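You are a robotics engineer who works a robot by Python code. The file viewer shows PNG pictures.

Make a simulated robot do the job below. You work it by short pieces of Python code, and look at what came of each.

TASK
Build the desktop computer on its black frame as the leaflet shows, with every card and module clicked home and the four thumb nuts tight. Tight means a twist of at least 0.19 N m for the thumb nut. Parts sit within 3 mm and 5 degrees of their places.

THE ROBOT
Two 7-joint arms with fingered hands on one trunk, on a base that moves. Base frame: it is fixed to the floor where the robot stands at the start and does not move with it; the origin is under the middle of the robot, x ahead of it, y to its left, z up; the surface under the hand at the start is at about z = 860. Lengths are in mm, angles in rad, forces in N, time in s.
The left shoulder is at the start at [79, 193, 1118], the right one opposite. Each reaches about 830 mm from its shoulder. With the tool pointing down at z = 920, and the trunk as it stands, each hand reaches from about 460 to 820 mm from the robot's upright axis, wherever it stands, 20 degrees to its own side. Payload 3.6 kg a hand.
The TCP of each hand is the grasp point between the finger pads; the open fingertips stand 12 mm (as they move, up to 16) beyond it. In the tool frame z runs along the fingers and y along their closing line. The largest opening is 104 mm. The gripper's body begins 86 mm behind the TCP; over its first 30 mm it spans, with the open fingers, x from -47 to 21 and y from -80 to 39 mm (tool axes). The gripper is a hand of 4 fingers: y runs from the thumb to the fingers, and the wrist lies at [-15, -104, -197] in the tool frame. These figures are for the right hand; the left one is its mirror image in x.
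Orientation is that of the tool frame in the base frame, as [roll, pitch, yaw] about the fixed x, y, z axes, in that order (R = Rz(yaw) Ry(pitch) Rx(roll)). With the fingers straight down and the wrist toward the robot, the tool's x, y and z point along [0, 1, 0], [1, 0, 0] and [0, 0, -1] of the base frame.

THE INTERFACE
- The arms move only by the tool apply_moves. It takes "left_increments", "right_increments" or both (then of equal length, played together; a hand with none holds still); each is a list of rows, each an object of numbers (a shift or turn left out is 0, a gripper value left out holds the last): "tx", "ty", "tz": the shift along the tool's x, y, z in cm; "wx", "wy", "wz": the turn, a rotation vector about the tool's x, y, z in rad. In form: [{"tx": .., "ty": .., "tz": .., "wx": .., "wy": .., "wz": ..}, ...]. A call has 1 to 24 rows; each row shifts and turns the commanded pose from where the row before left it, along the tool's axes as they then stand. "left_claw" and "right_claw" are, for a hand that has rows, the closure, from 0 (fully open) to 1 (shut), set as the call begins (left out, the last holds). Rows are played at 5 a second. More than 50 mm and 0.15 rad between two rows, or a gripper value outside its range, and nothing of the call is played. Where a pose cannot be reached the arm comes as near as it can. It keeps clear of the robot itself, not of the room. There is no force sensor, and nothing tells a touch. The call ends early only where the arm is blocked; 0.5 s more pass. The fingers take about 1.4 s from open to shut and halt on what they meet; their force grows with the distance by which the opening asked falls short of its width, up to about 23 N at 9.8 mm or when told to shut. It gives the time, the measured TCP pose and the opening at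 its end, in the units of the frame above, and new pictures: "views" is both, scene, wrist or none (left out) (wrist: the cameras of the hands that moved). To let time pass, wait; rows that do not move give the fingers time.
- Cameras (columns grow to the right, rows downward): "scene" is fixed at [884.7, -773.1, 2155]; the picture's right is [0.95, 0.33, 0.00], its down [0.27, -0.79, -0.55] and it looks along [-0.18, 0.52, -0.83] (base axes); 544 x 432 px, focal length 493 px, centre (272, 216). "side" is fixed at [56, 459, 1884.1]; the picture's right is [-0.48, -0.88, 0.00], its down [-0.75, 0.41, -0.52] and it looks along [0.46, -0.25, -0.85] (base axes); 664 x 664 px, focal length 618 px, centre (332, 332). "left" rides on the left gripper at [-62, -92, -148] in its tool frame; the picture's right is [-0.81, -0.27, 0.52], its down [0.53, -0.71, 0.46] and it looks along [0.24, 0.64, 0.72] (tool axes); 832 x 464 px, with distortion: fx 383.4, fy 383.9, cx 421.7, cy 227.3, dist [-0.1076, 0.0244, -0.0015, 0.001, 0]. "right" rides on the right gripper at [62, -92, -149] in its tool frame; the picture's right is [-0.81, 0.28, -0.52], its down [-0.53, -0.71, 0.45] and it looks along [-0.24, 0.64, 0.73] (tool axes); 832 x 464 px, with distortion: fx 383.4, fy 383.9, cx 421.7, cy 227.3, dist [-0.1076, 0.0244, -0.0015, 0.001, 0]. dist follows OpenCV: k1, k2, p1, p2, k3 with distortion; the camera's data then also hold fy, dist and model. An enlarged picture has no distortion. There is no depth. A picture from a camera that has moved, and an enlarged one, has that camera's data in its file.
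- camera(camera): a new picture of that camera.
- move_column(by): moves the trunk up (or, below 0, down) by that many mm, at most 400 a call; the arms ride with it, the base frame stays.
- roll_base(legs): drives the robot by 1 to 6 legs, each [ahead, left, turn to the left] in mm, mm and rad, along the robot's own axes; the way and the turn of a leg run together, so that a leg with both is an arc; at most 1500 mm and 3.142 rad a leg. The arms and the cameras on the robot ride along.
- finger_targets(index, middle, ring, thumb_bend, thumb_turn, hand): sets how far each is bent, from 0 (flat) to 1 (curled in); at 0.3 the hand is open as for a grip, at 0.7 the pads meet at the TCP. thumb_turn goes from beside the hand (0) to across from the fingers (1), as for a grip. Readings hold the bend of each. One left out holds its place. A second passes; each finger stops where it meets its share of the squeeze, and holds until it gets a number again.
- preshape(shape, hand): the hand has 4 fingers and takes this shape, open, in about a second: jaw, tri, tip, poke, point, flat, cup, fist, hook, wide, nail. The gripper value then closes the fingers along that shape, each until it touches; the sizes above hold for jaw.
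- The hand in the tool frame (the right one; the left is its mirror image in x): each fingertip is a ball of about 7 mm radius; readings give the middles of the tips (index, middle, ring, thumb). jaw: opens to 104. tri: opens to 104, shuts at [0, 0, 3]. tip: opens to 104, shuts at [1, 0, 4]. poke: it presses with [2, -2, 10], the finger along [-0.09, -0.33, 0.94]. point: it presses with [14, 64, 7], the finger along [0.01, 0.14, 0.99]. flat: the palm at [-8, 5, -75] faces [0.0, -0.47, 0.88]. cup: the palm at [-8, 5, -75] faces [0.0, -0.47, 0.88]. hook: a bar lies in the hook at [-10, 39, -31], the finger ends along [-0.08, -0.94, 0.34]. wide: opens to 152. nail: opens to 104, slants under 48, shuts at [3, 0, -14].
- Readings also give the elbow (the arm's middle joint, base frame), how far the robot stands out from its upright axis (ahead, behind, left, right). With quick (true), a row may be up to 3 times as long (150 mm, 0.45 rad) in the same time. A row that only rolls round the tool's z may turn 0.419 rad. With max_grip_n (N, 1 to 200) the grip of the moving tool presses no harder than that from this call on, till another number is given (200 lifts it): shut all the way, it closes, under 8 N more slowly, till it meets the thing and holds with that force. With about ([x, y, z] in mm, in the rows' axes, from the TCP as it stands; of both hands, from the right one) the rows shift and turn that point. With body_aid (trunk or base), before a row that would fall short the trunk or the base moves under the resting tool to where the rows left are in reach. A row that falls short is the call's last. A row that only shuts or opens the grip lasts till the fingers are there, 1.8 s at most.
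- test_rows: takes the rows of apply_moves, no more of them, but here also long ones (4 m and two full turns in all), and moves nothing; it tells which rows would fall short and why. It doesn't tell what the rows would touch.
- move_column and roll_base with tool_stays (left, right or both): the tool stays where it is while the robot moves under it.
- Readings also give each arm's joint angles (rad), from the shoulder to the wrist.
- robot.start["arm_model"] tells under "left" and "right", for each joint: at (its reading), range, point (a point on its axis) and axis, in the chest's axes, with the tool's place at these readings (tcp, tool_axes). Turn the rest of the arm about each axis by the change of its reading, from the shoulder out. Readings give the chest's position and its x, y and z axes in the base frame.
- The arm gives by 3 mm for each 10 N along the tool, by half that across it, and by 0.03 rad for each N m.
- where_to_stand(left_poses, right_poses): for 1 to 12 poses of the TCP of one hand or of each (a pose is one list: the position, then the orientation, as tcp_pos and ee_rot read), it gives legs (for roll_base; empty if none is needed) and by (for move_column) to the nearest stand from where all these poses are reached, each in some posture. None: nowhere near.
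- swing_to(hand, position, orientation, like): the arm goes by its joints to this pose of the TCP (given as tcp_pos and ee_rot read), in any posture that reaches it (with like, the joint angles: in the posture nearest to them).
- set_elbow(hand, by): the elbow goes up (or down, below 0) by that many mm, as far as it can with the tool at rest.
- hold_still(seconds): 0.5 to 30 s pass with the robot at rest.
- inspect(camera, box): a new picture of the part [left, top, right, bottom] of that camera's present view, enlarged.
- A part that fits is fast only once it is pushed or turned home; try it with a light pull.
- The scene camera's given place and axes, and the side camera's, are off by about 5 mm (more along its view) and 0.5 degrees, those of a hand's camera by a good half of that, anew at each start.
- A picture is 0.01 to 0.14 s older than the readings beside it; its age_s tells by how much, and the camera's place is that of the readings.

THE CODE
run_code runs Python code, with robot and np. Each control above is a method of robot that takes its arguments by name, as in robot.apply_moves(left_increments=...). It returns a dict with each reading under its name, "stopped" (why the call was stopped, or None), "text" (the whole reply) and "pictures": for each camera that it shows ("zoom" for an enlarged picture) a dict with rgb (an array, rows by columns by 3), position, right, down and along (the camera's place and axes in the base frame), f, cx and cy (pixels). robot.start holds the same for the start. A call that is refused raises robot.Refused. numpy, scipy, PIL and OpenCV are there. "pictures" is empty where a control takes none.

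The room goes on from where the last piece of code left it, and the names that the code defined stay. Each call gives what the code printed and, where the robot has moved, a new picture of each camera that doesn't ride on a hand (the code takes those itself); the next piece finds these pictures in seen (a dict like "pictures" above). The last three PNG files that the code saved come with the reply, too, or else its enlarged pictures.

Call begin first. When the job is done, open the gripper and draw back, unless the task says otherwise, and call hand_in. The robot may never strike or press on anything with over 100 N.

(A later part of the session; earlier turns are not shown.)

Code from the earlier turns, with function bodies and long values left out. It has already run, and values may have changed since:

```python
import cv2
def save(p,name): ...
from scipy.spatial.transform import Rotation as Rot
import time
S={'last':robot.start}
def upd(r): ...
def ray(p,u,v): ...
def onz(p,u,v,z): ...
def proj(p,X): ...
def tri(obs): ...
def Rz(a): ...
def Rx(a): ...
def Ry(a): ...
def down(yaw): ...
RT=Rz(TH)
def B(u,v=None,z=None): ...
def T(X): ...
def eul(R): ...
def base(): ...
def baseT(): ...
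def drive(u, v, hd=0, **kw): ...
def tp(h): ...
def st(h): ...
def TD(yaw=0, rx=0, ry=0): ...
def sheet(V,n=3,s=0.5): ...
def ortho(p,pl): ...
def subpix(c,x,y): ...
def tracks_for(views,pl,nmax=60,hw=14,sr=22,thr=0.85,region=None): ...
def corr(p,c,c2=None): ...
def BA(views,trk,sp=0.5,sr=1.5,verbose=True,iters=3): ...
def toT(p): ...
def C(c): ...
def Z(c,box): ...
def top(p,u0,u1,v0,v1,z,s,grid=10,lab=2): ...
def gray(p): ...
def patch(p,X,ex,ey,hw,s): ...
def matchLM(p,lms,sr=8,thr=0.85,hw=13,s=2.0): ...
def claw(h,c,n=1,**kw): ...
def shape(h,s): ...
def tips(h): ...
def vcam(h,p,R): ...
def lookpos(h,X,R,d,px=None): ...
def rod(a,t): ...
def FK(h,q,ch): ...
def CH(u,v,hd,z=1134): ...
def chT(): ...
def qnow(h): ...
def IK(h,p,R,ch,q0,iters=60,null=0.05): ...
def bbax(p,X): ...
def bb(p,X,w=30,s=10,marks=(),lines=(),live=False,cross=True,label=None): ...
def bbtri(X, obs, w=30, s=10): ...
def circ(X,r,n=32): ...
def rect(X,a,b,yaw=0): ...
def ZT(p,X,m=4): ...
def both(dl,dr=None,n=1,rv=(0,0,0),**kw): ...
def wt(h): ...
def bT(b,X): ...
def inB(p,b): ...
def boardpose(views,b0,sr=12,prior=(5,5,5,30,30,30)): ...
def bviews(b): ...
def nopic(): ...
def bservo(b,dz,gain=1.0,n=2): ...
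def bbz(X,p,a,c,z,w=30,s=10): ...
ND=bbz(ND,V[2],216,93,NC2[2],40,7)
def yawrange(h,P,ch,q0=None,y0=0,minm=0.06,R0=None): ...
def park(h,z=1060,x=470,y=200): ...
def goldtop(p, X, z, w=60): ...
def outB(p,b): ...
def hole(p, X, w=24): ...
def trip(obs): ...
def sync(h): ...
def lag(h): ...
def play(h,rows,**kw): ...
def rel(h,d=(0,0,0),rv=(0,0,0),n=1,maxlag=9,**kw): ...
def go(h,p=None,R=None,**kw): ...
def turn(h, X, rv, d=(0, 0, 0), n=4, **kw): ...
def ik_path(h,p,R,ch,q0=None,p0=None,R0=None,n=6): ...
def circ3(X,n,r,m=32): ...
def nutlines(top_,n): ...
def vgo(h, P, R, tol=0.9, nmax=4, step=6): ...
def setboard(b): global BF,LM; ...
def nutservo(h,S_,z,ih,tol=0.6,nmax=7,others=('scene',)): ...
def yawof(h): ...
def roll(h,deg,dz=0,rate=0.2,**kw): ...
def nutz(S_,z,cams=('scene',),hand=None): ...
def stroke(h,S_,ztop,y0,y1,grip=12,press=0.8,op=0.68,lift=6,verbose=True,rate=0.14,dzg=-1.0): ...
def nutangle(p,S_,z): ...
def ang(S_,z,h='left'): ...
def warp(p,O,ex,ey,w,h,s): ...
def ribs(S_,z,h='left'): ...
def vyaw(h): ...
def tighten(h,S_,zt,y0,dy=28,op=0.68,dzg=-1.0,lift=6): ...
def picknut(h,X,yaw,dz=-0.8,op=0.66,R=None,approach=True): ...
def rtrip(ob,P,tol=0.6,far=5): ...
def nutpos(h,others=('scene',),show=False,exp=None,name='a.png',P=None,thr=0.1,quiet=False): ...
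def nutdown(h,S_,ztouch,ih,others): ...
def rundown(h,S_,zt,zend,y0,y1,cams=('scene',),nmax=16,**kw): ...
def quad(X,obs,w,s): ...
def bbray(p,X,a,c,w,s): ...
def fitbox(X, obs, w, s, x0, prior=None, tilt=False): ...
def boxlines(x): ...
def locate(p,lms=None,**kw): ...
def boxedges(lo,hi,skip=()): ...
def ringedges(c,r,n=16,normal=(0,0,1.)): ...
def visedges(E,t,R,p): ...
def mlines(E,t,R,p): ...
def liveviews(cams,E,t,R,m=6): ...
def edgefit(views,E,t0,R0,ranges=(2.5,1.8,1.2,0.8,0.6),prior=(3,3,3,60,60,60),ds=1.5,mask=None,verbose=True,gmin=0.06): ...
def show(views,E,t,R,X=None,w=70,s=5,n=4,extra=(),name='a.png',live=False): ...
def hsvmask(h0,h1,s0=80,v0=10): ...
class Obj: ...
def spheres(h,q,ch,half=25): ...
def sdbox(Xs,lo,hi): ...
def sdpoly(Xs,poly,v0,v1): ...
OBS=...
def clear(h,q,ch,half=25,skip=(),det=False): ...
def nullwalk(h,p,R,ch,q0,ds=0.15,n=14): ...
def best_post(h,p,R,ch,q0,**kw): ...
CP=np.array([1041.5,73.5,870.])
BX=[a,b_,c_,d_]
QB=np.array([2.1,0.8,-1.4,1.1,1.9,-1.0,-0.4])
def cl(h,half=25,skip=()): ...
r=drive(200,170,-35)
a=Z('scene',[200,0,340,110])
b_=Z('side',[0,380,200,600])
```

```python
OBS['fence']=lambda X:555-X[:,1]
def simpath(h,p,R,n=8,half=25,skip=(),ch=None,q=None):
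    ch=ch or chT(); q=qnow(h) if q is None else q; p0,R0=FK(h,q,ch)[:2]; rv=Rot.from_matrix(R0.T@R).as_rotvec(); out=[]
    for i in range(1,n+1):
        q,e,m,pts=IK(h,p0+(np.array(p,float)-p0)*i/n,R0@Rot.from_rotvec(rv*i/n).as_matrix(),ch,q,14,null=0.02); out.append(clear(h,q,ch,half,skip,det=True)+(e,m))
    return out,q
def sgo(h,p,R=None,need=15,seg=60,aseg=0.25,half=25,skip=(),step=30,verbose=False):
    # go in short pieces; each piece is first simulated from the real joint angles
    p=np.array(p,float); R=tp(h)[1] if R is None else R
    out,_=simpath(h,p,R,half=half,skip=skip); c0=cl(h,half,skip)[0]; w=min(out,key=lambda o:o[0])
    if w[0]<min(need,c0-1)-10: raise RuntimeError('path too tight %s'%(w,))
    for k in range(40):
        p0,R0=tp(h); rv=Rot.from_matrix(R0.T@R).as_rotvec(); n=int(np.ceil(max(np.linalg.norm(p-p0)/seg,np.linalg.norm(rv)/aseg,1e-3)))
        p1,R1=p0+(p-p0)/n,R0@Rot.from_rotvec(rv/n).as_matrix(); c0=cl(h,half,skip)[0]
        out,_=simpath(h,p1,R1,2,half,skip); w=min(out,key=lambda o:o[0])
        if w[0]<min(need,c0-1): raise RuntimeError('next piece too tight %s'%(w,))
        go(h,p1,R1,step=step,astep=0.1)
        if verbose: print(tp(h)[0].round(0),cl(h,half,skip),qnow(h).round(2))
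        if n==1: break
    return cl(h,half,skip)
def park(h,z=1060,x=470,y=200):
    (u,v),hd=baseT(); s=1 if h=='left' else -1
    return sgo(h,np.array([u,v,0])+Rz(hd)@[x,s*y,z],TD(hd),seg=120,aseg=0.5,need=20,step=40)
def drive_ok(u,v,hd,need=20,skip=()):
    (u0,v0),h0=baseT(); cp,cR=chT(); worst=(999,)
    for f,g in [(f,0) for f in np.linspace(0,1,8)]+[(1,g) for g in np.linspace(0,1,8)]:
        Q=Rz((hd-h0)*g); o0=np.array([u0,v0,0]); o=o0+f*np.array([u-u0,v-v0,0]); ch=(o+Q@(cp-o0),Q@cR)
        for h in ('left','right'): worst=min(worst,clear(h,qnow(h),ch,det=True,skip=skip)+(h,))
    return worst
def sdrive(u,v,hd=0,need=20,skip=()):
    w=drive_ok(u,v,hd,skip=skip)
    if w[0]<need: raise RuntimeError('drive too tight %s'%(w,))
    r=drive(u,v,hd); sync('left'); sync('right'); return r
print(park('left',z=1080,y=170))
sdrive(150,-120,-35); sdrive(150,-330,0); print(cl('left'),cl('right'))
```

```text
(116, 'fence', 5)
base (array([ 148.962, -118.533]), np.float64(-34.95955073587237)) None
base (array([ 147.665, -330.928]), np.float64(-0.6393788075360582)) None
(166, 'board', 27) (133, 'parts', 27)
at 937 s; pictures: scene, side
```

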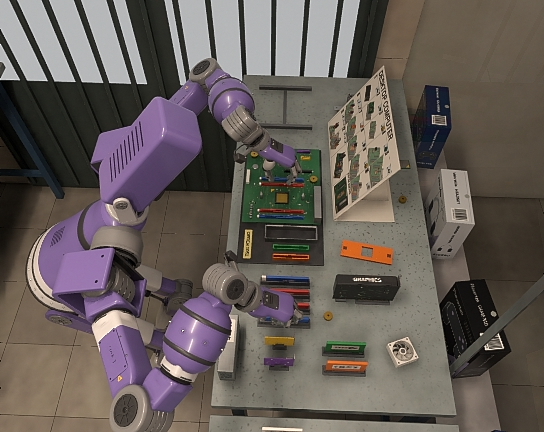

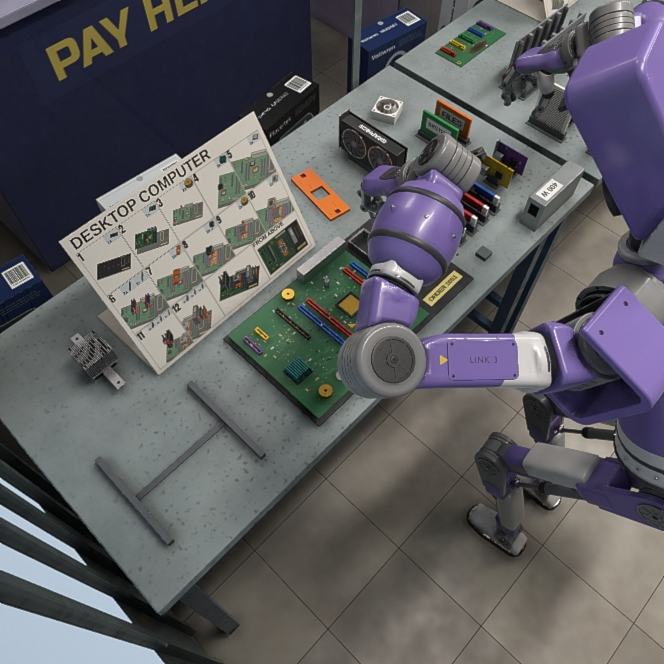

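```python
park('left',z=1100,y=300); park('right',z=1120,y=260,x=480)
p,R=tp('right'); q=qnow('right'); qb=q.copy(); qb[4]+=np.pi; qb[5]*=-1; qb[6]+=np.pi; print(q,qb)
for f in np.linspace(0,1,6): qq=q+(qb-q)*f; print(FK('right',qq,chT())[0].round(0),clear('right',qq,chT(),det=True))
r=upd(robot.swing_to(hand='right',position=B(p).tolist(),orientation=eul(RT@R),like=qb.tolist())); sync('right'); print(r['stopped']); st('right')
def cone(ch):
    cp,cR=ch; return [circ3(cp-cR[:,2]*d,cR[:,2],r) for d,r in [(60,75),(150,92),(250,115),(330,135),(400,150)]]
ims=[]
for v in (Z('scene',[0,130,230,380]),Z('side',[464,250,664,560])):
    im=v['rgb'].copy()
    for c in cone(chT()): cv2.polylines(im,[proj(v,c).astype(np.int32)],False,(0,255,255),1,cv2.LINE_AA)
    ims.append(cv2.resize(im,(int(im.shape[1]*560/im.shape[0]),560)))
save(np.hstack(ims),'a.png')
```

```text
[ 2.412  1.176 -1.246  2.046 -1.691  1.634 -2.295] [ 2.412  1.176 -1.246  2.046  1.451 -1.634  0.847]
[ 626. -595. 1119.] (174.4766046430234, 'parts', 27)
[ 586. -417. 1222.] (220.26126627698488, 'parts', 2)
[ 597. -416. 1400.] (220.26126627698488, 'parts', 2)
[ 700. -530. 1425.] (220.26126627698488, 'parts', 2)
[ 740. -597. 1270.] (220.26126627698488, 'parts', 2)
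[ 626. -595. 1119.] (174.49640147418927, 'parts', 27)
None
right uvz [ 626. -596. 1119.] rpy [ 0.1 -0.3 -0.8] w 44.1 q [ 2.3   1.16 -1.12  2.04  1.42 -1.68  0.84] elb [ 365. -806. 1168.]
at 944 s; pictures: scene, side, a.png
```

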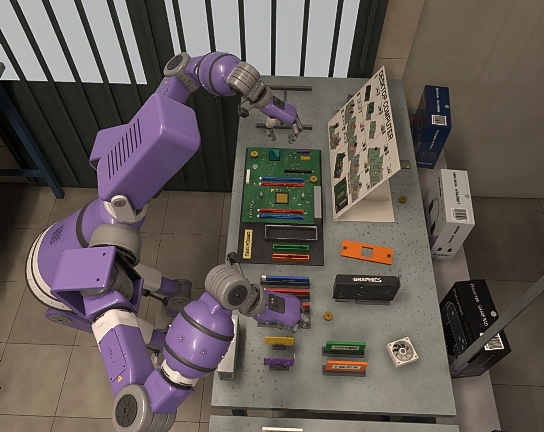

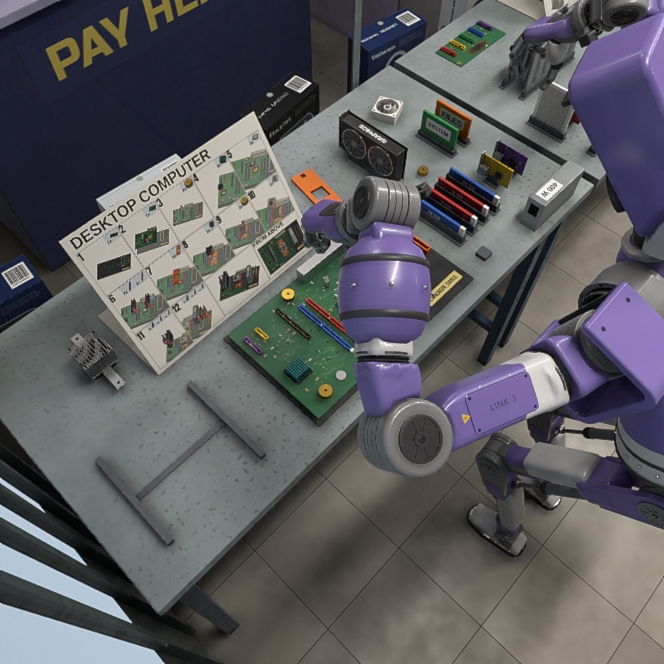

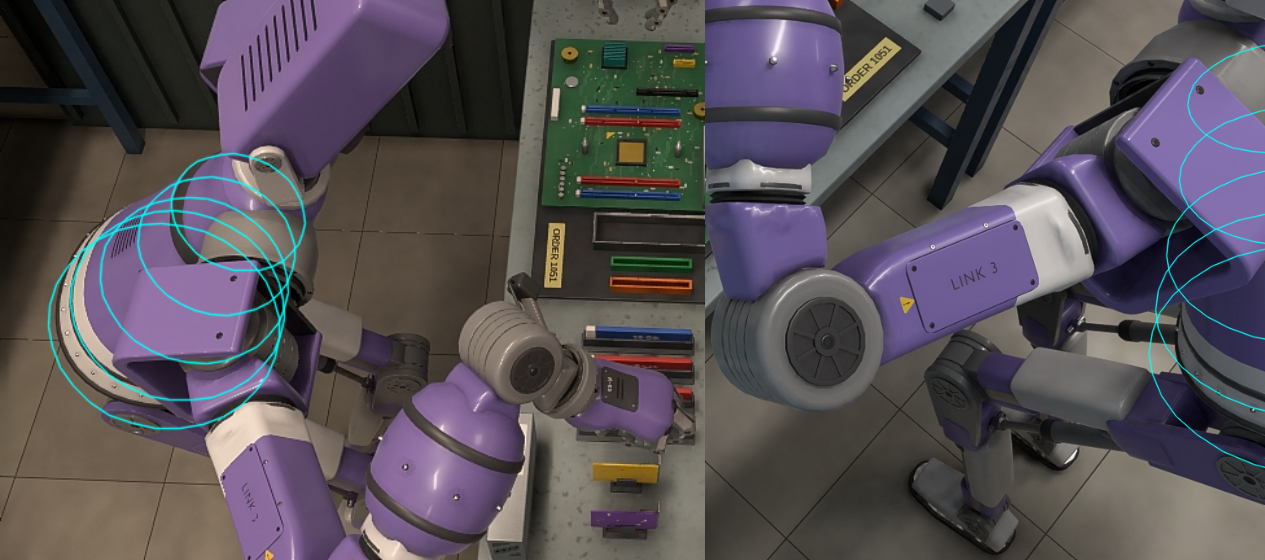

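```python
def torso_clear(ch):
    cp,cR=ch; P=np.vstack([circ3(cp-cR[:,2]*d,cR[:,2],np.interp(d,[60,400],[72,140]),24) for d in range(60,401,20)])
    return min(OBS[k](P).min() for k in ('table','parts','board')).round(0)
park('left',z=1080,y=200)
(u,v),hd=baseT(); sgo('right',np.array([u,v,0])+Rz(hd)@[420,-400,1100],TD(hd),seg=120)
sdrive(150,-300,50); sdrive(340,-300,50); print(torso_clear(chT()),cl('left'),cl('right')); st('right')
r=upd(robot.move_column(by=-40)); sync('left'); sync('right'); print(r['chest position'],torso_clear(chT()))
print(sgo('right',(1000,-290,1010),TD(60),verbose=True)); st('right')
save(C('right'),'a.png')
```

```text
base (array([ 148.459, -298.065]), np.float64(47.31718864491384)) None
base (array([ 337.915, -306.208]), np.float64(49.83820294348946)) None
64.0 (175, 'board', 28) (32, 'panel', 26)
right uvz [ 914.6 -241.  1101.6] rpy [-0.1  0.3 49.7] w 44.1 q [ 2.27  1.6  -1.1   2.02  1.58 -1.56  0.43] elb [ 785. -560. 1134.]
[443.5, -122.3, 1099.2] 61.0
[ 957. -265. 1037.] (63, 'panel', 21) [ 1.53  1.79 -0.57  1.9   1.75 -1.25  0.13]
[1001. -288. 1007.] (94, 'gpu', 28) [ 1.53  1.78 -0.7   1.71  1.85 -1.17 -0.18]
(94, 'gpu', 28)
right uvz [1000.9 -288.1 1007.1] rpy [ 0.2 -0.3 60.2] w 44.1 q [ 1.53  1.78 -0.7   1.71  1.85 -1.17 -0.18] elb [ 763. -583. 1134.]
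at 956 s; pictures: scene, side, a.png
```

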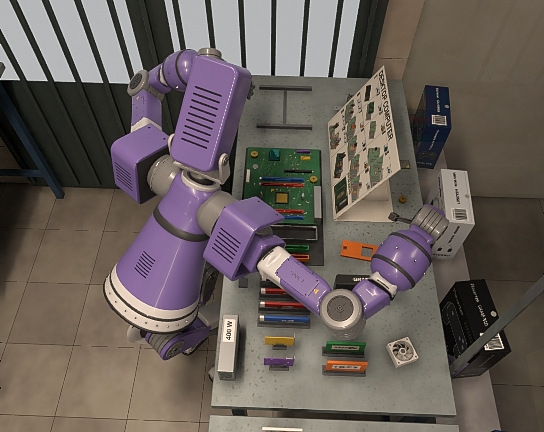

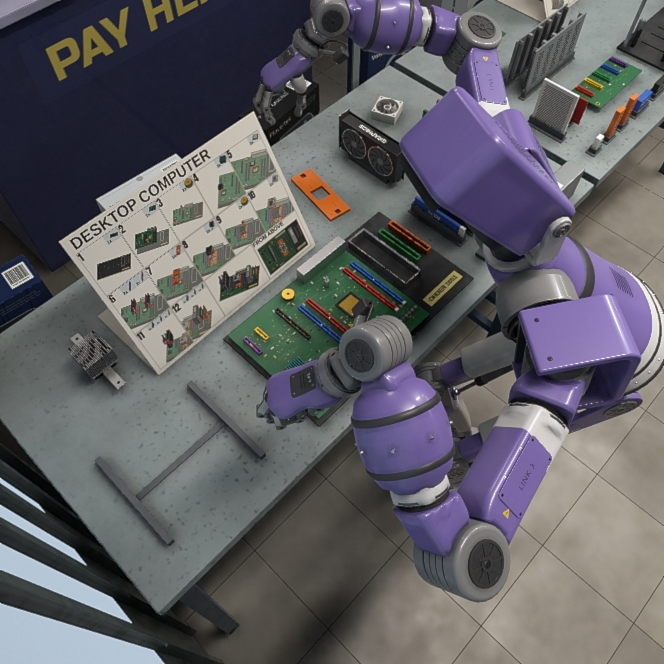

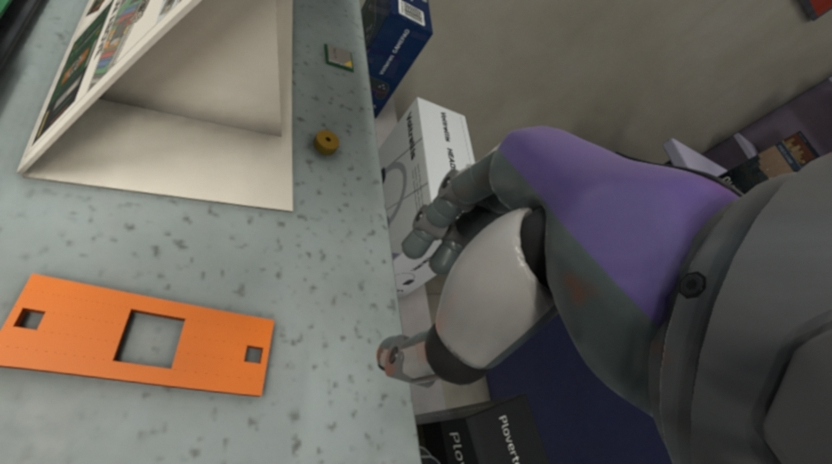

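```python
q=C('right'); Pb=onz(q,281,137,861); print(Pb,onz(q,100,100,861),onz(q,293,211,861))
o_,d_=ray(q,277,2); print(o_+d_*(Pb[1]-o_[1])/d_[1])
sc2=C('scene'); V=[q,sc2]; CPc=np.array([1041.5,73.5,862.])
print(hole(q,ND,16)[:2])
save(sheet([bb(v,CPc,60,7,live=True) for v in V],2,1),'a.png')
ch=chT(); res=[]
for yaw in (30,45,60,75,90):
    for tl_ in (0,10):
        R=down(yaw)@Ry(tl_); c,qq=best_post('right',ND,R,ch,qnow('right'),skip=('table',))
        if qq is not None: print(yaw,tl_,clear('right',qq,ch,det=True,skip=('table',)),qq.round(2),FK('right',qq,ch)[2][3].round(0))
```

```text
[972.337 -75.62  861.   ] [821.766 -76.553 861.   ] [ 983.366 -158.628  861.   ]
[934.345 -75.62  996.83 ]
(array([1016.506,  -76.93 ,  874.   ]), 0.4403283441265308)
30 0 (-36.86691573956489, 'panel', 12) [ 1.54  1.03 -0.77  1.66  0.82 -1.39  0.79] [ 840. -408. 1001.]
30 10 (-17.22217890037839, 'panel', 12) [ 2.07  1.22 -1.53  1.65  1.14 -0.99  0.96] [ 845. -442. 1076.]
45 0 (-19.80535728183422, 'panel', 12) [ 2.08  1.18 -1.52  1.61  1.18 -1.    0.62] [ 848. -432. 1077.]
45 10 (3.8496631752075743, 'panel', 24) [ 1.97  1.22 -1.4   1.55  1.36 -0.92  0.52] [ 844. -444. 1067.]
60 0 (-0.18677504938468203, 'panel', 24) [ 1.99  1.19 -1.4   1.53  1.39 -0.95  0.2 ] [ 847. -434. 1068.]
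60 10 (15.69639633787714, 'panel', 24) [ 1.89  1.18 -1.27  1.41  1.6  -0.96  0.06] [ 846. -434. 1057.]
75 0 (13.883811596524318, 'panel', 24) [ 1.92  1.16 -1.28  1.41  1.61 -1.   -0.24] [ 848. -426. 1058.]
75 10 (32.08852716940848, 'panel', 24) [ 2.06  1.12 -1.5   1.23  1.93 -1.   -0.39] [ 851. -414. 1073.]
90 0 (33.881899466759755, 'panel', 24) [ 2.02  1.11 -1.41  1.24  1.88 -1.05 -0.67] [ 852. -409. 1068.]
90 10 (37.32435376172806, 'prop', 27) [ 2.1   1.02 -1.54  1.01  2.13 -1.17 -0.78] [ 855. -381. 1076.]
at 956 s; pictures: a.png
```

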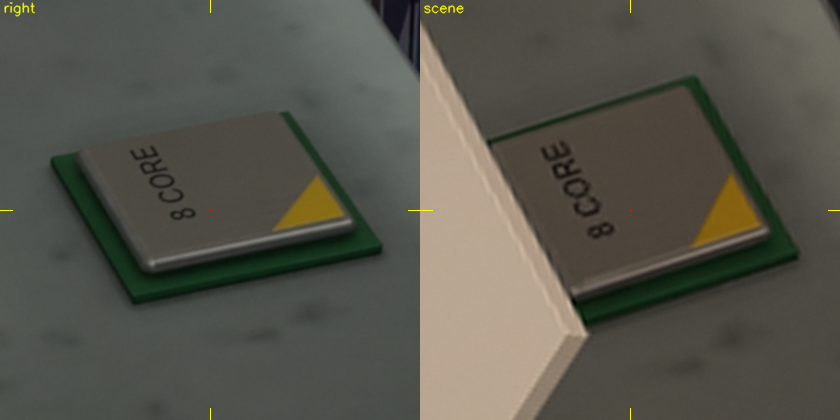

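```python
OBS['prop']=lambda X:sdpoly(X,[(790,859),(914,1072),(973,859)],-77,178)
claw('right',0.66,max_grip_n=12)
print(sgo('right',(1030,-270,930),TD(90),verbose=True))
print(sgo('right',(1025,-150,915),TD(90),seg=40,need=20,verbose=True))
print(sgo('right',(1016.2,-77.2,915),TD(90),seg=30,need=20,verbose=True)); st('right')
save(C('right'),'a.png')
```

```text
[1010. -283.  982.] (93, 'gpu', 28) [ 1.52  1.72 -0.74  1.62  1.94 -1.18 -0.44]
[1019. -278.  956.] (93, 'parts', 5) [ 1.51  1.63 -0.76  1.49  1.99 -1.23 -0.68]
[1031. -270.  930.] (72, 'parts', 5) [ 1.51  1.52 -0.74  1.35  2.   -1.32 -0.91]
(72, 'parts', 5)
[1030. -238.  928.] (59, 'parts', 5) [ 1.54  1.43 -0.73  1.35  1.92 -1.34 -0.83]
[1028. -210.  923.] (42, 'gpu', 5) [ 1.58  1.35 -0.73  1.35  1.84 -1.35 -0.78]
[1028. -181.  919.] (23, 'gpu', 5) [ 1.61  1.27 -0.73  1.33  1.77 -1.35 -0.73]
Traceback (most recent call last):
  File "code93", line 5, in <module>
    print(sgo('right',(1025,-150,915),TD(90),seg=40,need=20,verbose=True))
          ~~~^^^^^^^^^^^^^^^^^^^^^^^^^^^^^^^^^^^^^^^^^^^^^^^^^^^^^^^^^^^^
  File "code89", line 17, in sgo
    if w[0]<min(need,c0-1): raise RuntimeError('next piece too tight %s'%(w,))
                            ^^^^^^^^^^^^^^^^^^^^^^^^^^^^^^^^^^^^^^^^^^^^^^^^^^
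RuntimeError: next piece too tight (9.163809417011962, 'gpu', 5, np.float64(7.522081630190783e-13), np.float64(0.6641381198793446))
at 963 s; pictures: scene, side
```

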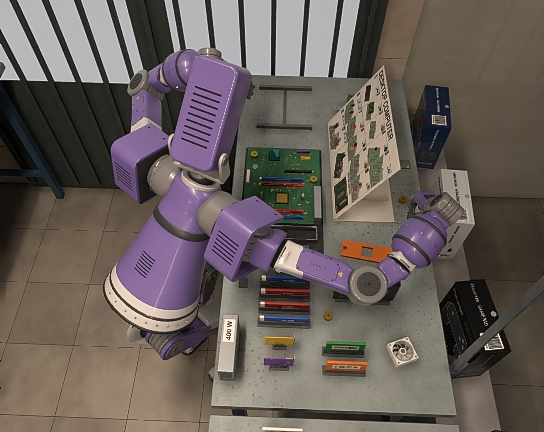

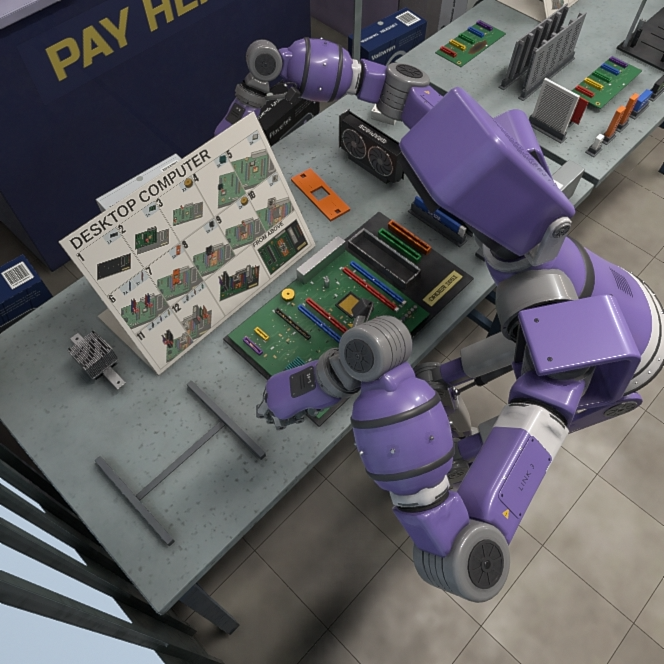

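```python
st('right')
def elbow(h,by):
    r=upd(robot.set_elbow(hand=h,by=by)); sync(h); print('elbow',T(r[h+'_elbow']).round(0),r['stopped'],cl(h)); return r
elbow('right',70); st('right')
print(sgo('right',(1016.2,-77.2,915),TD(90),seg=30,need=20,verbose=True)); st('right')
save(C('right'),'a.png')
```

```text
right uvz [1028.4 -181.3  918.9] rpy [-0.3  0.1 90.1] w 35.8 q [ 1.61  1.27 -0.73  1.33  1.77 -1.35 -0.73] elb [ 836. -470. 1046.]
elbow [ 831. -482. 1115.] None (72, 'table', 27)
right uvz [1028.7 -180.8  919. ] rpy [-0.3  0.  90.1] w 35.8 q [ 2.55  1.33 -1.99  1.33  2.13 -1.1  -0.84] elb [ 831. -482. 1115.]
[1023. -153.  918.] (67, 'prop', 26) [ 2.52  1.27 -1.98  1.32  2.13 -1.06 -0.8 ]
[1020. -128.  916.] (49, 'panel', 24) [ 2.5   1.22 -1.97  1.31  2.13 -1.03 -0.76]
[1019. -104.  914.] (29, 'panel', 24) [ 2.47  1.16 -1.96  1.28  2.13 -1.   -0.73]
Traceback (most recent call last):
  File "code94", line 6, in <module>
    print(sgo('right',(1016.2,-77.2,915),TD(90),seg=30,need=20,verbose=True)); st('right')
          ~~~^^^^^^^^^^^^^^^^^^^^^^^^^^^^^^^^^^^^^^^^^^^^^^^^^^^^^^^^^^^^^^^
  File "code89", line 17, in sgo
    if w[0]<min(need,c0-1): raise RuntimeError('next piece too tight %s'%(w,))
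                            ^^^^^^^^^^^^^^^^^^^^^^^^^^^^^^^^^^^^^^^^^^^^^^^^^^
RuntimeError: next piece too tight (14.292070086894618, 'panel', 24, np.float64(5.553269549684041e-13), np.float64(0.5757085654233269))
at 967 s; pictures: scene, side
```

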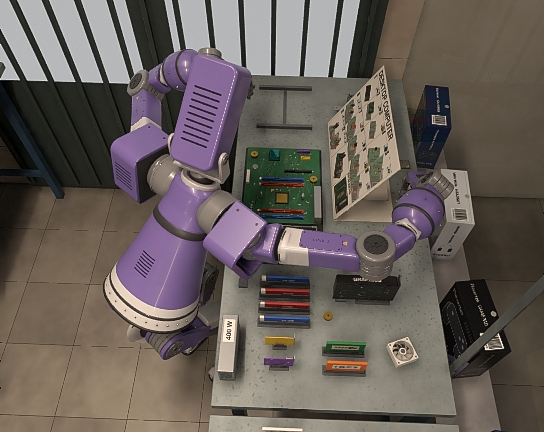

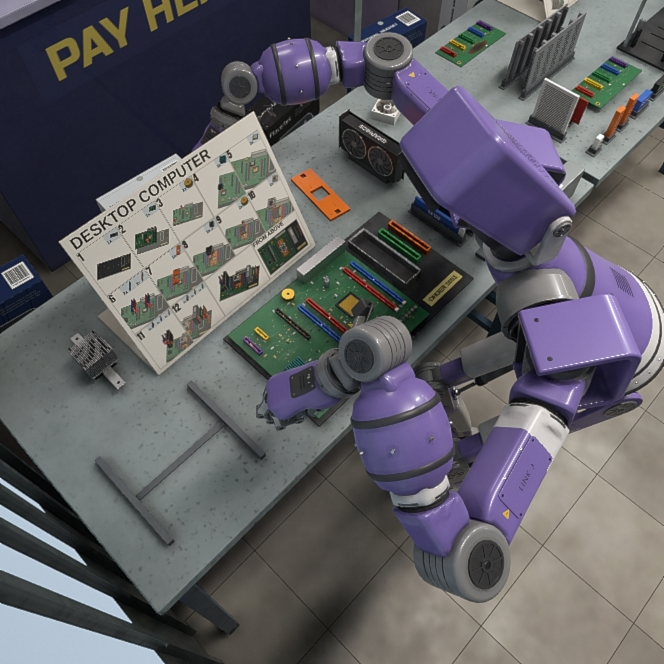

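```python
print(sgo('right',(1018,-102,895),TD(92),seg=30,need=20,skip=('table',)))
print(sgo('right',(1016.2,-77.2,893),TD(92),seg=30,need=20,skip=('table',)))
q=C('right'); P,s_,im=hole(q,ND,16); print(P,s_)
if s_>0.15 and np.linalg.norm(P-ND)<4:
    Pg=0.7*P+0.3*ND+[0,0,-0.8]; rel('right',Pg-tp('right')[0],n=4); d=Pg-tp('right')[0]; print(d)
    if np.linalg.norm(d)>1.3: rel('right',d*0.8)
    claw('right',1,max_grip_n=12); print(tips('right')[[0,1,3]].tolist(),cl('right',skip=('table',)))
    rel('right',(0,0,16),n=2); print(cl('right',skip=('table',)))
    print(sgo('right',(1025,-180,905),TD(92),seg=30,need=20,skip=('table',)))
    print(sgo('right',(1000,-270,1000),TD(70),seg=50,need=20,skip=('table',)))
save(bb(C('right'),tp('right')[0],60,6,live=True),'a.png')
```

```text
(40, 'panel', 24)
(27, 'panel', 24)
[1015.729  -78.091  874.   ] 0.30675657690668384
[-1.458  0.429 -0.4  ]
[[8.9, 15.1, 4.5], [-8.5, 14.5, 4.4], [0.5, -16.9, 3.4]] (37, 'prop', 27)
(32, 'panel', 24)
(70, 'gpu', 8)
(77, 'parts', 5)
at 978 s; pictures: scene, side, a.png
```

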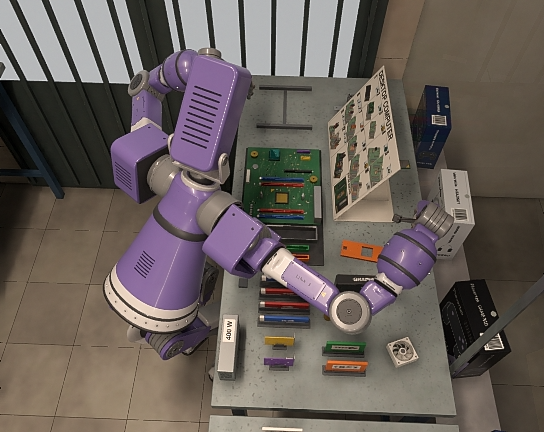

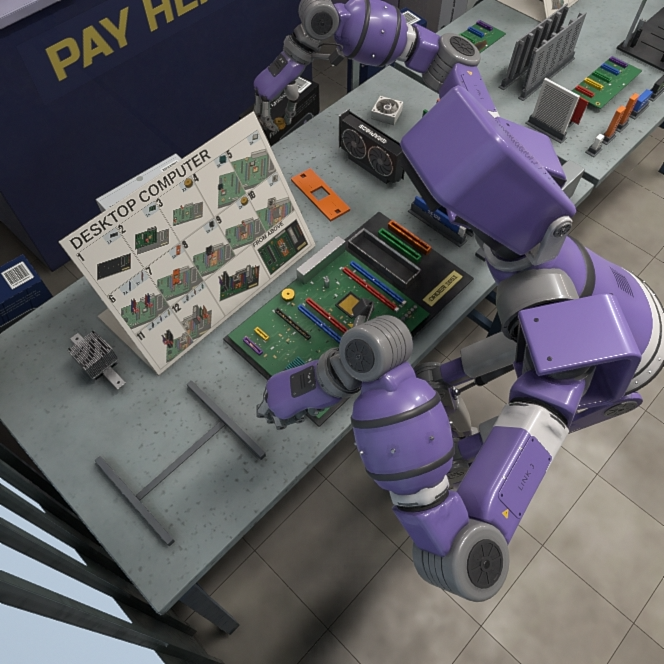

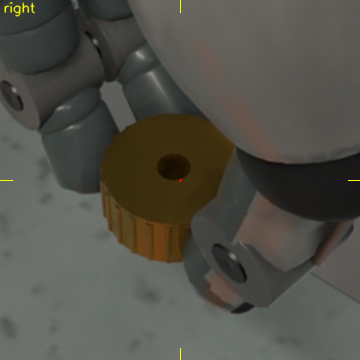

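```python
sgo('right',(930,-270,1060),TD(55)); sdrive(200,-300,50); park('right',z=1040,y=150); sdrive(190,-160,50)
OBS['board']=lambda X:sdbox(X,(495,-330,859),(755,130,912))
sgo('right',(600,172,960),TD(40)); go('right',(600,172,900),TD(40),step=20); st('right')
X,ih=nutpos('right',('side','scene'))
go('right',(600,172,878),TD(40),step=8)
for i in range(5):
    rel('right',(0,0,-1.5)); print(tp('right')[0].round(1),lag('right').round(1))
    if lag('right')[2]>1.5 or tp('right')[0][2]<872.5: break
claw('right',0.66); rel('right',(0,0,30),n=3); sgo('right',(600,100,1000),TD(45))
ND=hole(C('side'),[600,172,874],20)[0]; print(ND,hole(C('scene'),[600,172,874],20)[:2]); nopic()
```

```text
base (array([ 202.223, -298.605]), np.float64(49.7236113844633)) None
base (array([ 188.594, -157.066]), np.float64(50.01009028202873)) None
right uvz [601.2 173.2 900. ] rpy [ 0.   0.2 40.1] w 17.6 q [ 2.26  0.71 -1.65  2.12  0.99 -1.53  1.6 ] elb [ 692. -144. 1110.]
nut None None in hand None lag [0. 0. 0.]
[599.4 170.4 876. ] [ 0.6 -1.1  1.7]
[599.366 171.741 874.   ] (array([609.95, 181.95, 874.  ]), 0.0)
at 997 s; pictures: scene, side
```

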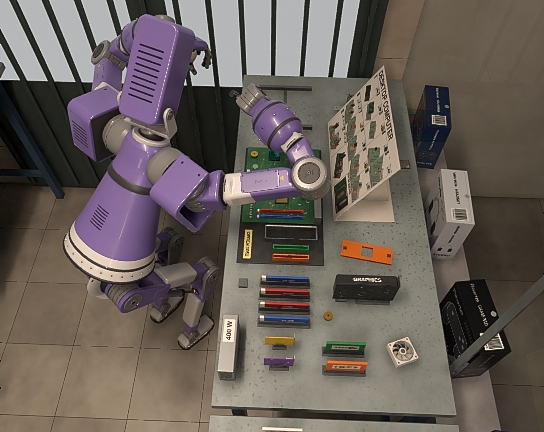

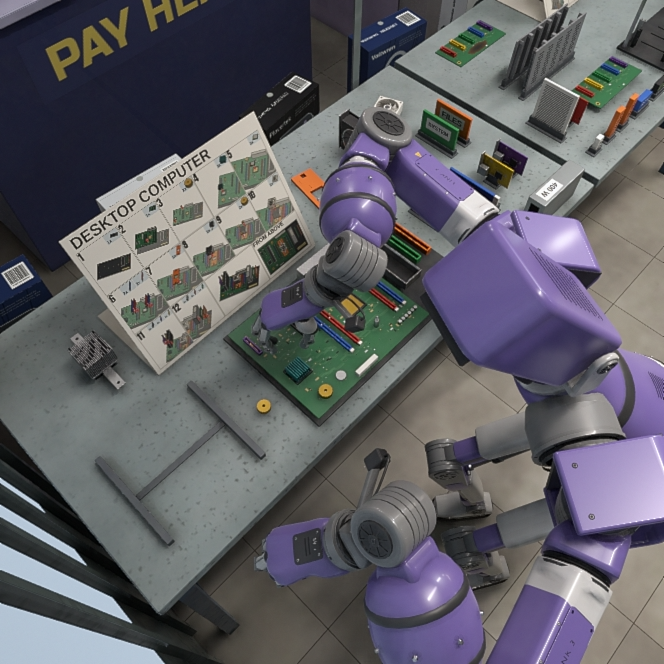

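```python
CB=fitbox(CPc,[(V[0],(-1,1,0),51,158),(V[0],(-1,-1,0),133,298),(V[0],(1,-1,0),381,247),(V[0],(1,1,0),288,112),(V[0],(-1,-1,1),133,305),(V[0],(1,-1,1),381,254),(V[1],(1,1,0),276,75),(V[1],(1,-1,0),378,253)],60,7,[1041.5,73.5,860.6,0,37.5,37.5,1.6],prior=[30,30,0.5,30,10,10,10,.001,.001])
CL=fitbox(CPc,[(V[0],(-1,1,0),77,150),(V[0],(-1,-1,0),149,264),(V[0],(1,-1,0),354,220),(V[0],(1,1,0),281,112),(V[1],(1,1,0),268,83),(V[1],(1,-1,0),347,230),(V[1],(-1,-1,0),157,295)],60,7,[*CB[:2],864,CB[3],31,31,3],prior=[.3,.3,5,30,10,10,10,.001,.001])
park('right',z=1060,y=200); shape('right','point'); print(tips('right'),S['last']['right_bend'])
FI=tips('right')[0].copy()
_sph=spheres
MODE={'right':'point','left':None}
def spheres(h,q,ch,half=25):
    c,r=_sph(h,q,ch,half)
    if MODE[h]=='point':
        P,R=FK(h,q,ch)[:2]; m=np.array([1 if h=='right' else -1,1,1]); c[25:29]=[P+R@(np.array(a)*m) for a in [(12,54,-50),(13,59,-25),(-5,-15,-35),(0,-30,-45)]]
    return c,r
res=[]; t0=time.time()
for bp in [(340,v,hd) for v in (-380,-300,-220) for hd in (35,55)]:
    ch=CH(*bp,1100)
    for yaw in (50,65,80):
        for pit in (0,20,35):
            for tl_ in (-10,5,20):
                R=down(yaw)@Ry(tl_)@Rx(-pit); c,qq=best_post('right',np.array([1041.5,73.5,871])-R@FI,R,ch,np.array([2.2,1,-1.7,1,2,-0.9,-0.4]))
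                if qq is not None: res.append((round(c),bp,yaw,pit,tl_,clear('right',qq,ch,det=True,skip=('table',)),qq.round(2),R[:,2].round(2)))
res.sort(key=lambda r:-r[5][0] if r[0]>15 else 0); print(time.time()-t0)
for r in res[:8]: print(*r)
save(Z('scene',[180,80,340,210]),'a.png')
```

```text
box c [1042.79   76.21  861.22] yaw 0.74 size 36.66 37.50 h 0.96 tilt -0.0 0.0 res [0.1 0.1 0.3 0.4 0.  0.3 0.5 0.4]
box c [1042.85   75.9   864.23] yaw 0.77 size 30.51 30.80 h 3.00 tilt 0.0 -0.0 res [0.3 0.3 0.6 0.8 0.2 0.9 0.7]
[[ 13.5  63.4  -0.3]
 [ -9.9  -7.8 -52. ]
 [-24.7  -9.5 -59.8]
 [ 18.5  32.6 -26.9]] [0.28, 0.96, 0.98, 0.98, 0.58]
13.497007608413696
27 (340, -220, 55) 80 0 20 (27.438316221064255, 'panel', 8) [ 1.72  0.99 -0.8   0.76  1.79 -1.41 -0.68] [-0.34  0.06 -0.94]
26 (340, -300, 55) 65 0 20 (25.890435457180317, 'panel', 9) [ 1.79  0.99 -1.06  0.99  1.77 -1.08 -0.22] [-0.31  0.14 -0.94]
24 (340, -220, 55) 65 0 20 (24.045683909588647, 'panel', 9) [ 1.5   1.18 -0.74  1.2   1.76 -1.14 -0.23] [-0.31  0.14 -0.94]
16 (340, -380, 55) 65 0 20 (15.830309505309572, 'panel', 8) [ 1.91  0.67 -1.02  0.58  1.66 -1.12 -0.32] [-0.31  0.14 -0.94]
-40 (340, -380, 35) 50 0 -10 (-39.54908610387149, 'panel', 12) [ 2.3  -0.07 -2.48  0.47  2.17 -0.73  0.2 ] [ 0.13 -0.11 -0.98]
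-55 (340, -380, 35) 50 0 5 (-54.60285055129262, 'panel', 9) [ 2.12  0.02 -1.67  0.3   1.74 -0.87  0.01] [-0.07  0.06 -1.  ]
-45 (340, -380, 35) 50 20 -10 (-45.39399090727008, 'prop', 24) [ 1.72  0.26 -1.02  1.06  0.44 -0.85  0.47] [ 0.34  0.16 -0.93]
-49 (340, -380, 35) 50 20 5 (-49.17787776468228, 'prop', 24) [ 1.53  0.08 -0.41  1.02  0.39 -0.9   0.11] [ 0.16  0.31 -0.94]
at 999 s; pictures: scene, side, a.png
```

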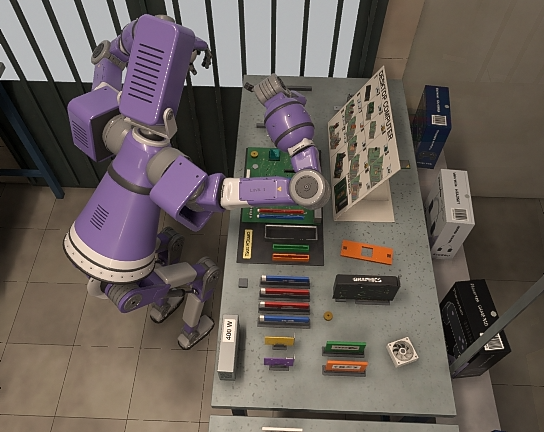

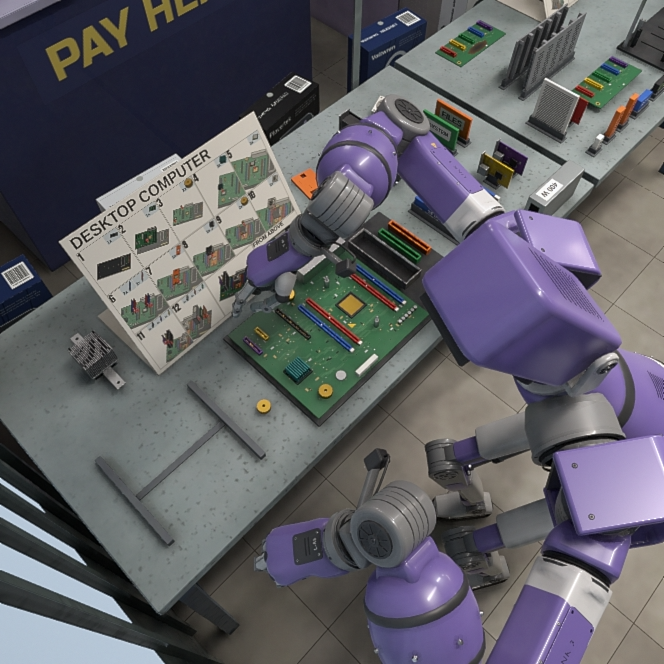

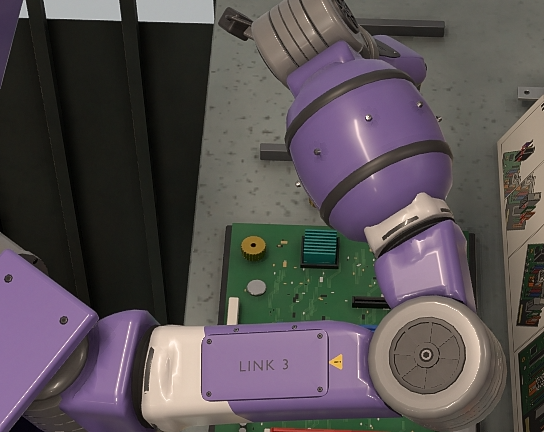

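```python
CT=np.array([1042.8,76.0,871.])
def evalx(x):
    ch=CH(*x[:4]); R=down(x[4])@Ry(x[6])@Rx(-x[5]); c,qq=best_post('right',CT-R@FI,R,ch,np.array([2.0,1,-1.4,1,2,-0.9,-0.4]))
    if qq is None: return -999,None
    c=min(clear('right',qq,ch,skip=('table',)),c+25,torso_clear(ch)+12)-max(0,0.8-qq[3])*40
    return c,qq
rng=np.random.default_rng(0); x=np.array([350,-260,55,1100,72,5,18.]); c,qq=evalx(x); print(c)
for i in range(260):
    y=x+rng.normal(size=7)*np.array([8,20,4,15,5,5,4])*(1 if i<150 else .5); y[0]=min(y[0],368); y[2]=min(y[2],68); y[3]=np.clip(y[3],1060,1200); y[6]=min(y[6],24)
    c2,q2=evalx(y)
    if c2>c: x,c,qq=y,c2,q2
print(x.round(0),c,qq.round(2)); XD=x; ch=CH(*x[:4]); RD=down(x[4])@Ry(x[6])@Rx(-x[5]); print(RD[:,2],torso_clear(ch),FK('right',qq,ch)[2].round(0))
for P in [CT,CT+[0,0,20],CT+[0,-80,20],CT+[-5,-160,0],CT+[-15,-240,0],CT+[-25,-320,0]]:
    qq,e,m,pts=IK('right',P-RD@FI,RD,ch,qq,30,null=0.0); print(P,clear('right',qq,ch,det=True,skip=('table',)),round(m,2),pts[3].round(0))
```

```text
30.525529028344792
[ 361. -294.   50. 1110.   77.   10.   24.] 46.36149947554924 [ 2.11  0.86 -1.91  0.81  2.73 -0.9  -0.82]
[-0.355  0.25  -0.901] 40.0 [[ 512. -307. 1099.]
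 [ 565. -350. 1099.]
 [ 658. -349. 1097.]
 [ 876. -318. 1082.]
 [ 959. -273. 1064.]
 [1091. -138. 1011.]
 [1085.  -96.  977.]]
[1042.8   76.   871. ] (46.361498891317694, 'panel', 8) 0.13 [ 876. -318. 1082.]
[1042.8   76.   891. ] (42.188678982495375, 'panel', 8) 0.15 [ 876. -322. 1093.]
[1042.8   -4.   891. ] (65.94309458342468, 'gpu', 5) 0.19 [ 874. -397. 1100.]
[1037.8  -84.   871. ] (29.084515458200613, 'gpu', 8) 0.2 [ 859. -457. 1094.]
[1027.8 -164.   871. ] (20.730107584949934, 'gpu', 9) 0.24 [ 833. -512. 1092.]
[1017.8 -244.   871. ] (24.613376537554437, 'gpu', 24) 0.27 [ 803. -553. 1087.]
at 999 s; pictures: none, as the robot has not moved
```

```python
sdrive(190,-290,51)
(u,v),hd=baseT(); sgo('right',np.array([u,v,0])+Rz(hd)@[390,-420,1090],TD(hd),seg=120)
sdrive(330,-290,51); (u,v),hd=baseT(); print(torso_clear(CH(358,v,hd,chT()[0][2]))); sdrive(358,-290,51); print(torso_clear(chT()),chT()[0],cl('left'),cl('right'))
RD=down(77)@Ry(21)@Rx(-4); R1=down(77)@Ry(10)@Rx(-2)
print(sgo('right',np.array([1040,-230,980])-R1@FI,R1,verbose=True)); st('right')
```

```text
base (array([ 191.773, -288.375]), np.float64(51.09871009277728)) None
base (array([ 329.507, -290.018]), np.float64(51.0414143132642)) None
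41.0
base (array([ 348.439, -288.704]), np.float64(51.156005872290365)) stopped in leg 1: the robot was blocked (the scanner: something stands in the base's way); the commanded pose is now the measured one
55.0 [ 388.336 -237.107 1098.8  ] (143, 'board', 28) (20, 'panel', 26)
[ 956. -264. 1053.] (47, 'panel', 25) [ 2.44  1.73 -1.28  1.84  1.74 -1.49  0.02]
[1000. -275. 1011.] (82, 'parts', 5) [ 2.37  1.7  -1.38  1.59  1.9  -1.41 -0.34]
STOPPED stopped in row 2 (right hand): the arm was blocked; the commanded pose is now the measured one
Traceback (most recent call last):
  File "code89", line 18, in sgo
    go(h,p1,R1,step=step,astep=0.1)
    ~~^^^^^^^^^^^^^^^^^^^^^^^^^^^^^
  File "code44", line 29, in go
    r=_go(h,p,R,**kw); sync(h); return r
  File "code13", line 22, in go
    r=play(h,rows,**kw)
  File "code44", line 12, in play
    if r['stopped']: print('STOPPED',r['stopped']); sync(h); raise RuntimeError('stopped: '+str(r['stopped']))
                                                             ^^^^^^^^^^^^^^^^^^^^^^^^^^^^^^^^^^^^^^^^^^^^^^^^^
RuntimeError: stopped: stopped in row 2 (right hand): the arm was blocked; the commanded pose is now the measured one
at 1012 s; pictures: scene, side
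```

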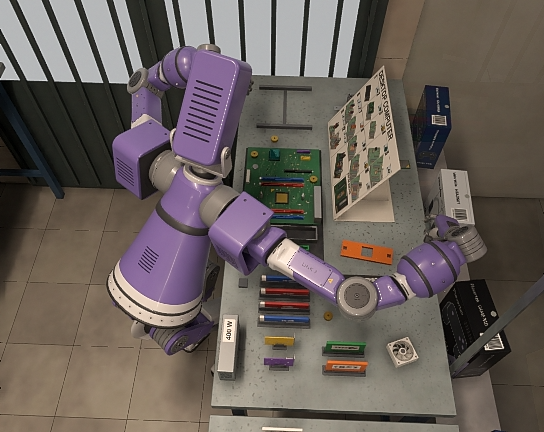

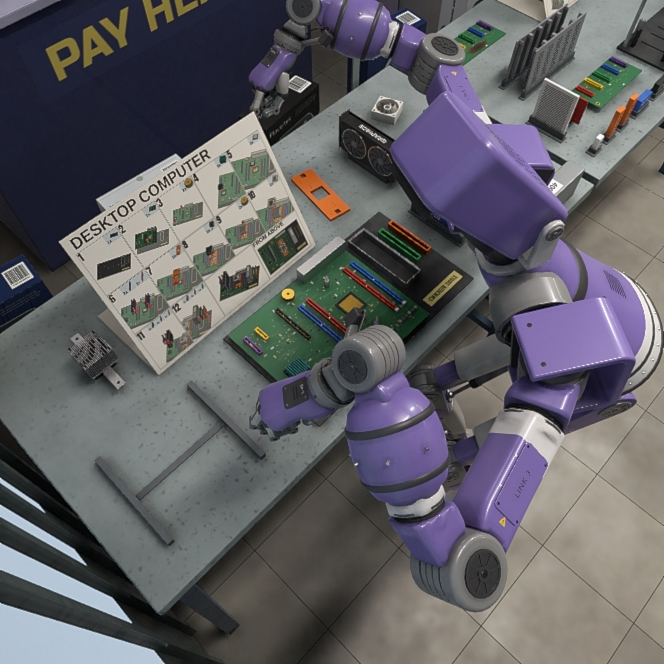

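```python
st('right'); c,r=spheres('right',qnow('right'),chT()); i=np.argmax(c[:,0]+r); print(cl('right'),'max u',(c[:,0]+r).max().round(0),i,c[i].round(0)); print(S['last']['text'][-300:])
a=Z('scene',[400,230,544,420]); b_=Z('side',[290,0,430,140]); BX=[a,b_]; q=C('right')
save(np.hstack([a['rgb'],cv2.resize(b_['rgb'],(432,432))]),'a.png'); save(q,'b.png')
```

```text
right uvz [1036.6 -296.1  976.5] rpy [ 9.9 -2.  76.2] w 95.9 q [ 2.3   1.62 -1.45  1.27  2.06 -1.44 -0.7 ] elb [ 800. -530. 1096.]
(85, 'parts', 5) max u 1108.0 12 [1056. -414. 1164.]
heading: [420.6, -166.9, 1.207]
stands out: [532.0, 281.0, 510.0, 694.0]
chest position: [442.3, -105.7, 1098.8]
chest axes: [[0.2977, 0.7813, -0.5486], [-0.9345, 0.3559, -0.0003], [0.195, 0.5128, 0.8361]]
stopped in row 2 (right hand): the arm was blocked; the commanded pose is now the measured one
at 1012 s; pictures: a.png, b.png
```

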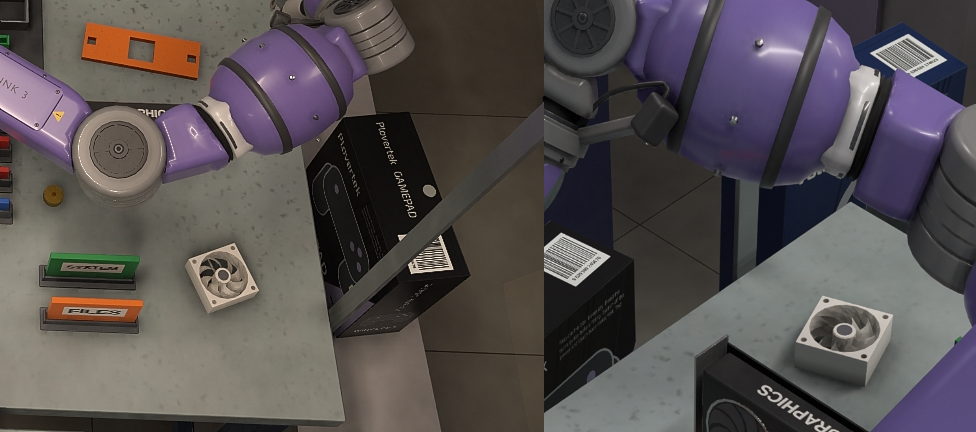

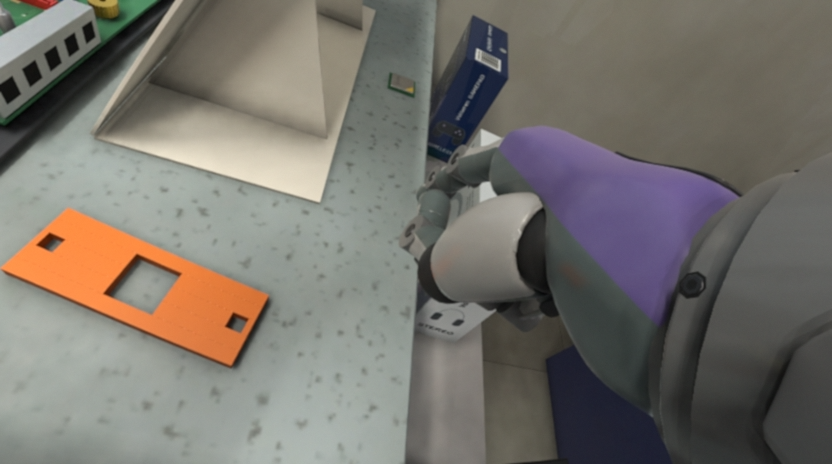

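```python
def vline(obs):
    A=[];b=[]
    for p,u,v in obs:
        o_,d_=ray(p,u,v); n=np.array([-d_[1],d_[0]]); n/=np.linalg.norm(n); A.append(n); b.append(n@o_[:2])
    return np.linalg.lstsq(np.array(A),np.array(b),rcond=None)[0].round(1)
for sa in [(440,205),(440,236)]:
    for sb in [(292,353),(329,353)]: print(vline([(BX[0],*sa),(BX[1],*sb)]))
print('last piece aimed at max u:'); out,qq=simpath('right',np.array([1040,-230,980])-R1@FI,R1,2); c,r=spheres('right',qq,chT()); print((c[:,0]+r).max())
print(onz(q,327,137,861),onz(q,362,30,861),onz(q,150,82,861))
```

```text
[1088.7 -598.7]
[1073.8 -611.4]
[1101.5 -613.4]
[1086.  -625.7]
last piece aimed at max u:
1112.4463856664195
[971.881 -71.946 861.   ] [972.011 179.873 861.   ] [797.411 -74.195 861.   ]
at 1012 s; pictures: none, as the robot has not moved
```

```python
OBS['pane']=lambda X:1088+0.013*(X[:,1]+612)-4-X[:,0]
GUS=[(790,859),(914,1072),(973,859)]
OBS['prop']=lambda X:np.minimum(sdpoly(X,GUS,-77,-70),sdpoly(X,GUS,175,182))
OBS['fan']=lambda X:sdbox(X,(905,-625,859),(995,-535,888))
rel('right',(-45,0,15),n=3); sync('right'); print(cl('right'))
def evalx(x,det=False):
    ch=CH(*x[:4]); R=down(x[4])@Ry(x[6])@Rx(-x[5]); c,qq=best_post('right',CT-R@FI,R,ch,np.array([2.2,1,-1.7,1.2,1.5,-0.7,0.4]))
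    if qq is None: return -999,None
    return c-max(0,0.6-qq[3])*40,qq
CT=np.array([1033,66,872.])
_clear=clear
def clear(h,q,ch,half=25,skip=(),det=False):
    c,r=spheres(h,q,ch,half); d={k:(f(c)-r) for k,f in OBS.items() if k not in skip}
    if 'table' in d: d['table']=d['table']+8
    k=min(d,key=lambda k:d[k].min()); return (float(d[k].min()),k,int(d[k].argmin())) if det else float(d[k].min())
rng=np.random.default_rng(1); t0=time.time(); outs=[]
for x0 in ([340,-330,50,1100,70,20,10],[340,-380,45,1100,60,15,35],[340,-280,55,1100,75,25,-10],[340,-330,45,1100,45,0,45]):
    x=np.array(x0,float); c,qq=evalx(x)
    for i in range(300):
        y=x+rng.normal(size=7)*np.array([5,25,5,15,6,5,6])*(1 if i<180 else .4); y[0]=min(y[0],345); y[2]=min(y[2],60); y[3]=np.clip(y[3],1060,1200)
        c2,q2=evalx(y)
        if c2>c: x,c,qq=y,c2,q2
    ch=CH(*x[:4]); cs_,r_=spheres('right',qq,ch); print(x.round(0),round(c,1),qq.round(2),{k:(round(float((f(cs_)-r_).min())),int((f(cs_)-r_).argmin())) for k,f in OBS.items() if (f(cs_)-r_).min()<50}); outs.append((c,x,qq))
print(time.time()-t0); nopic()
```

```text
(24, 'pane', 12)
[ 337. -286.   56. 1167.   92.   15.  -27.] 21.7 [ 1.42  1.15 -1.1   1.29  1.73 -0.43 -1.01] {'panel': (22, 10), 'prop': (24, 24), 'table': (14, 29), 'gpu': (44, 5), 'pane': (22, 33)}
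[ 344. -425.   52. 1102.   45.    3.   44.] 8.8 [ 1.97  0.73 -1.61  0.87  2.31 -0.55  0.07] {'panel': (49, 24), 'prop': (10, 24), 'table': (1, 33), 'gpu': (12, 5), 'parts': (37, 5), 'pane': (9, 19)}
[ 337. -266.   48. 1060.   94.   14.  -34.] 24.0 [ 2.31  1.16 -1.85  1.5   1.74 -0.39 -0.84] {'panel': (24, 10), 'prop': (26, 14), 'table': (16, 29), 'gpu': (25, 5), 'parts': (50, 5), 'pane': (24, 33)}
[ 328. -216.   60. 1116.   23.  -16.   44.] 16.9 [ 0.6   1.42 -0.13  1.48  1.93 -0.76  0.49] {'panel': (18, 10), 'prop': (19, 24), 'table': (9, 31), 'gpu': (26, 5), 'parts': (46, 5), 'pane': (17, 19)}
121.23651504516602
at 1013 s; pictures: scene, side
```

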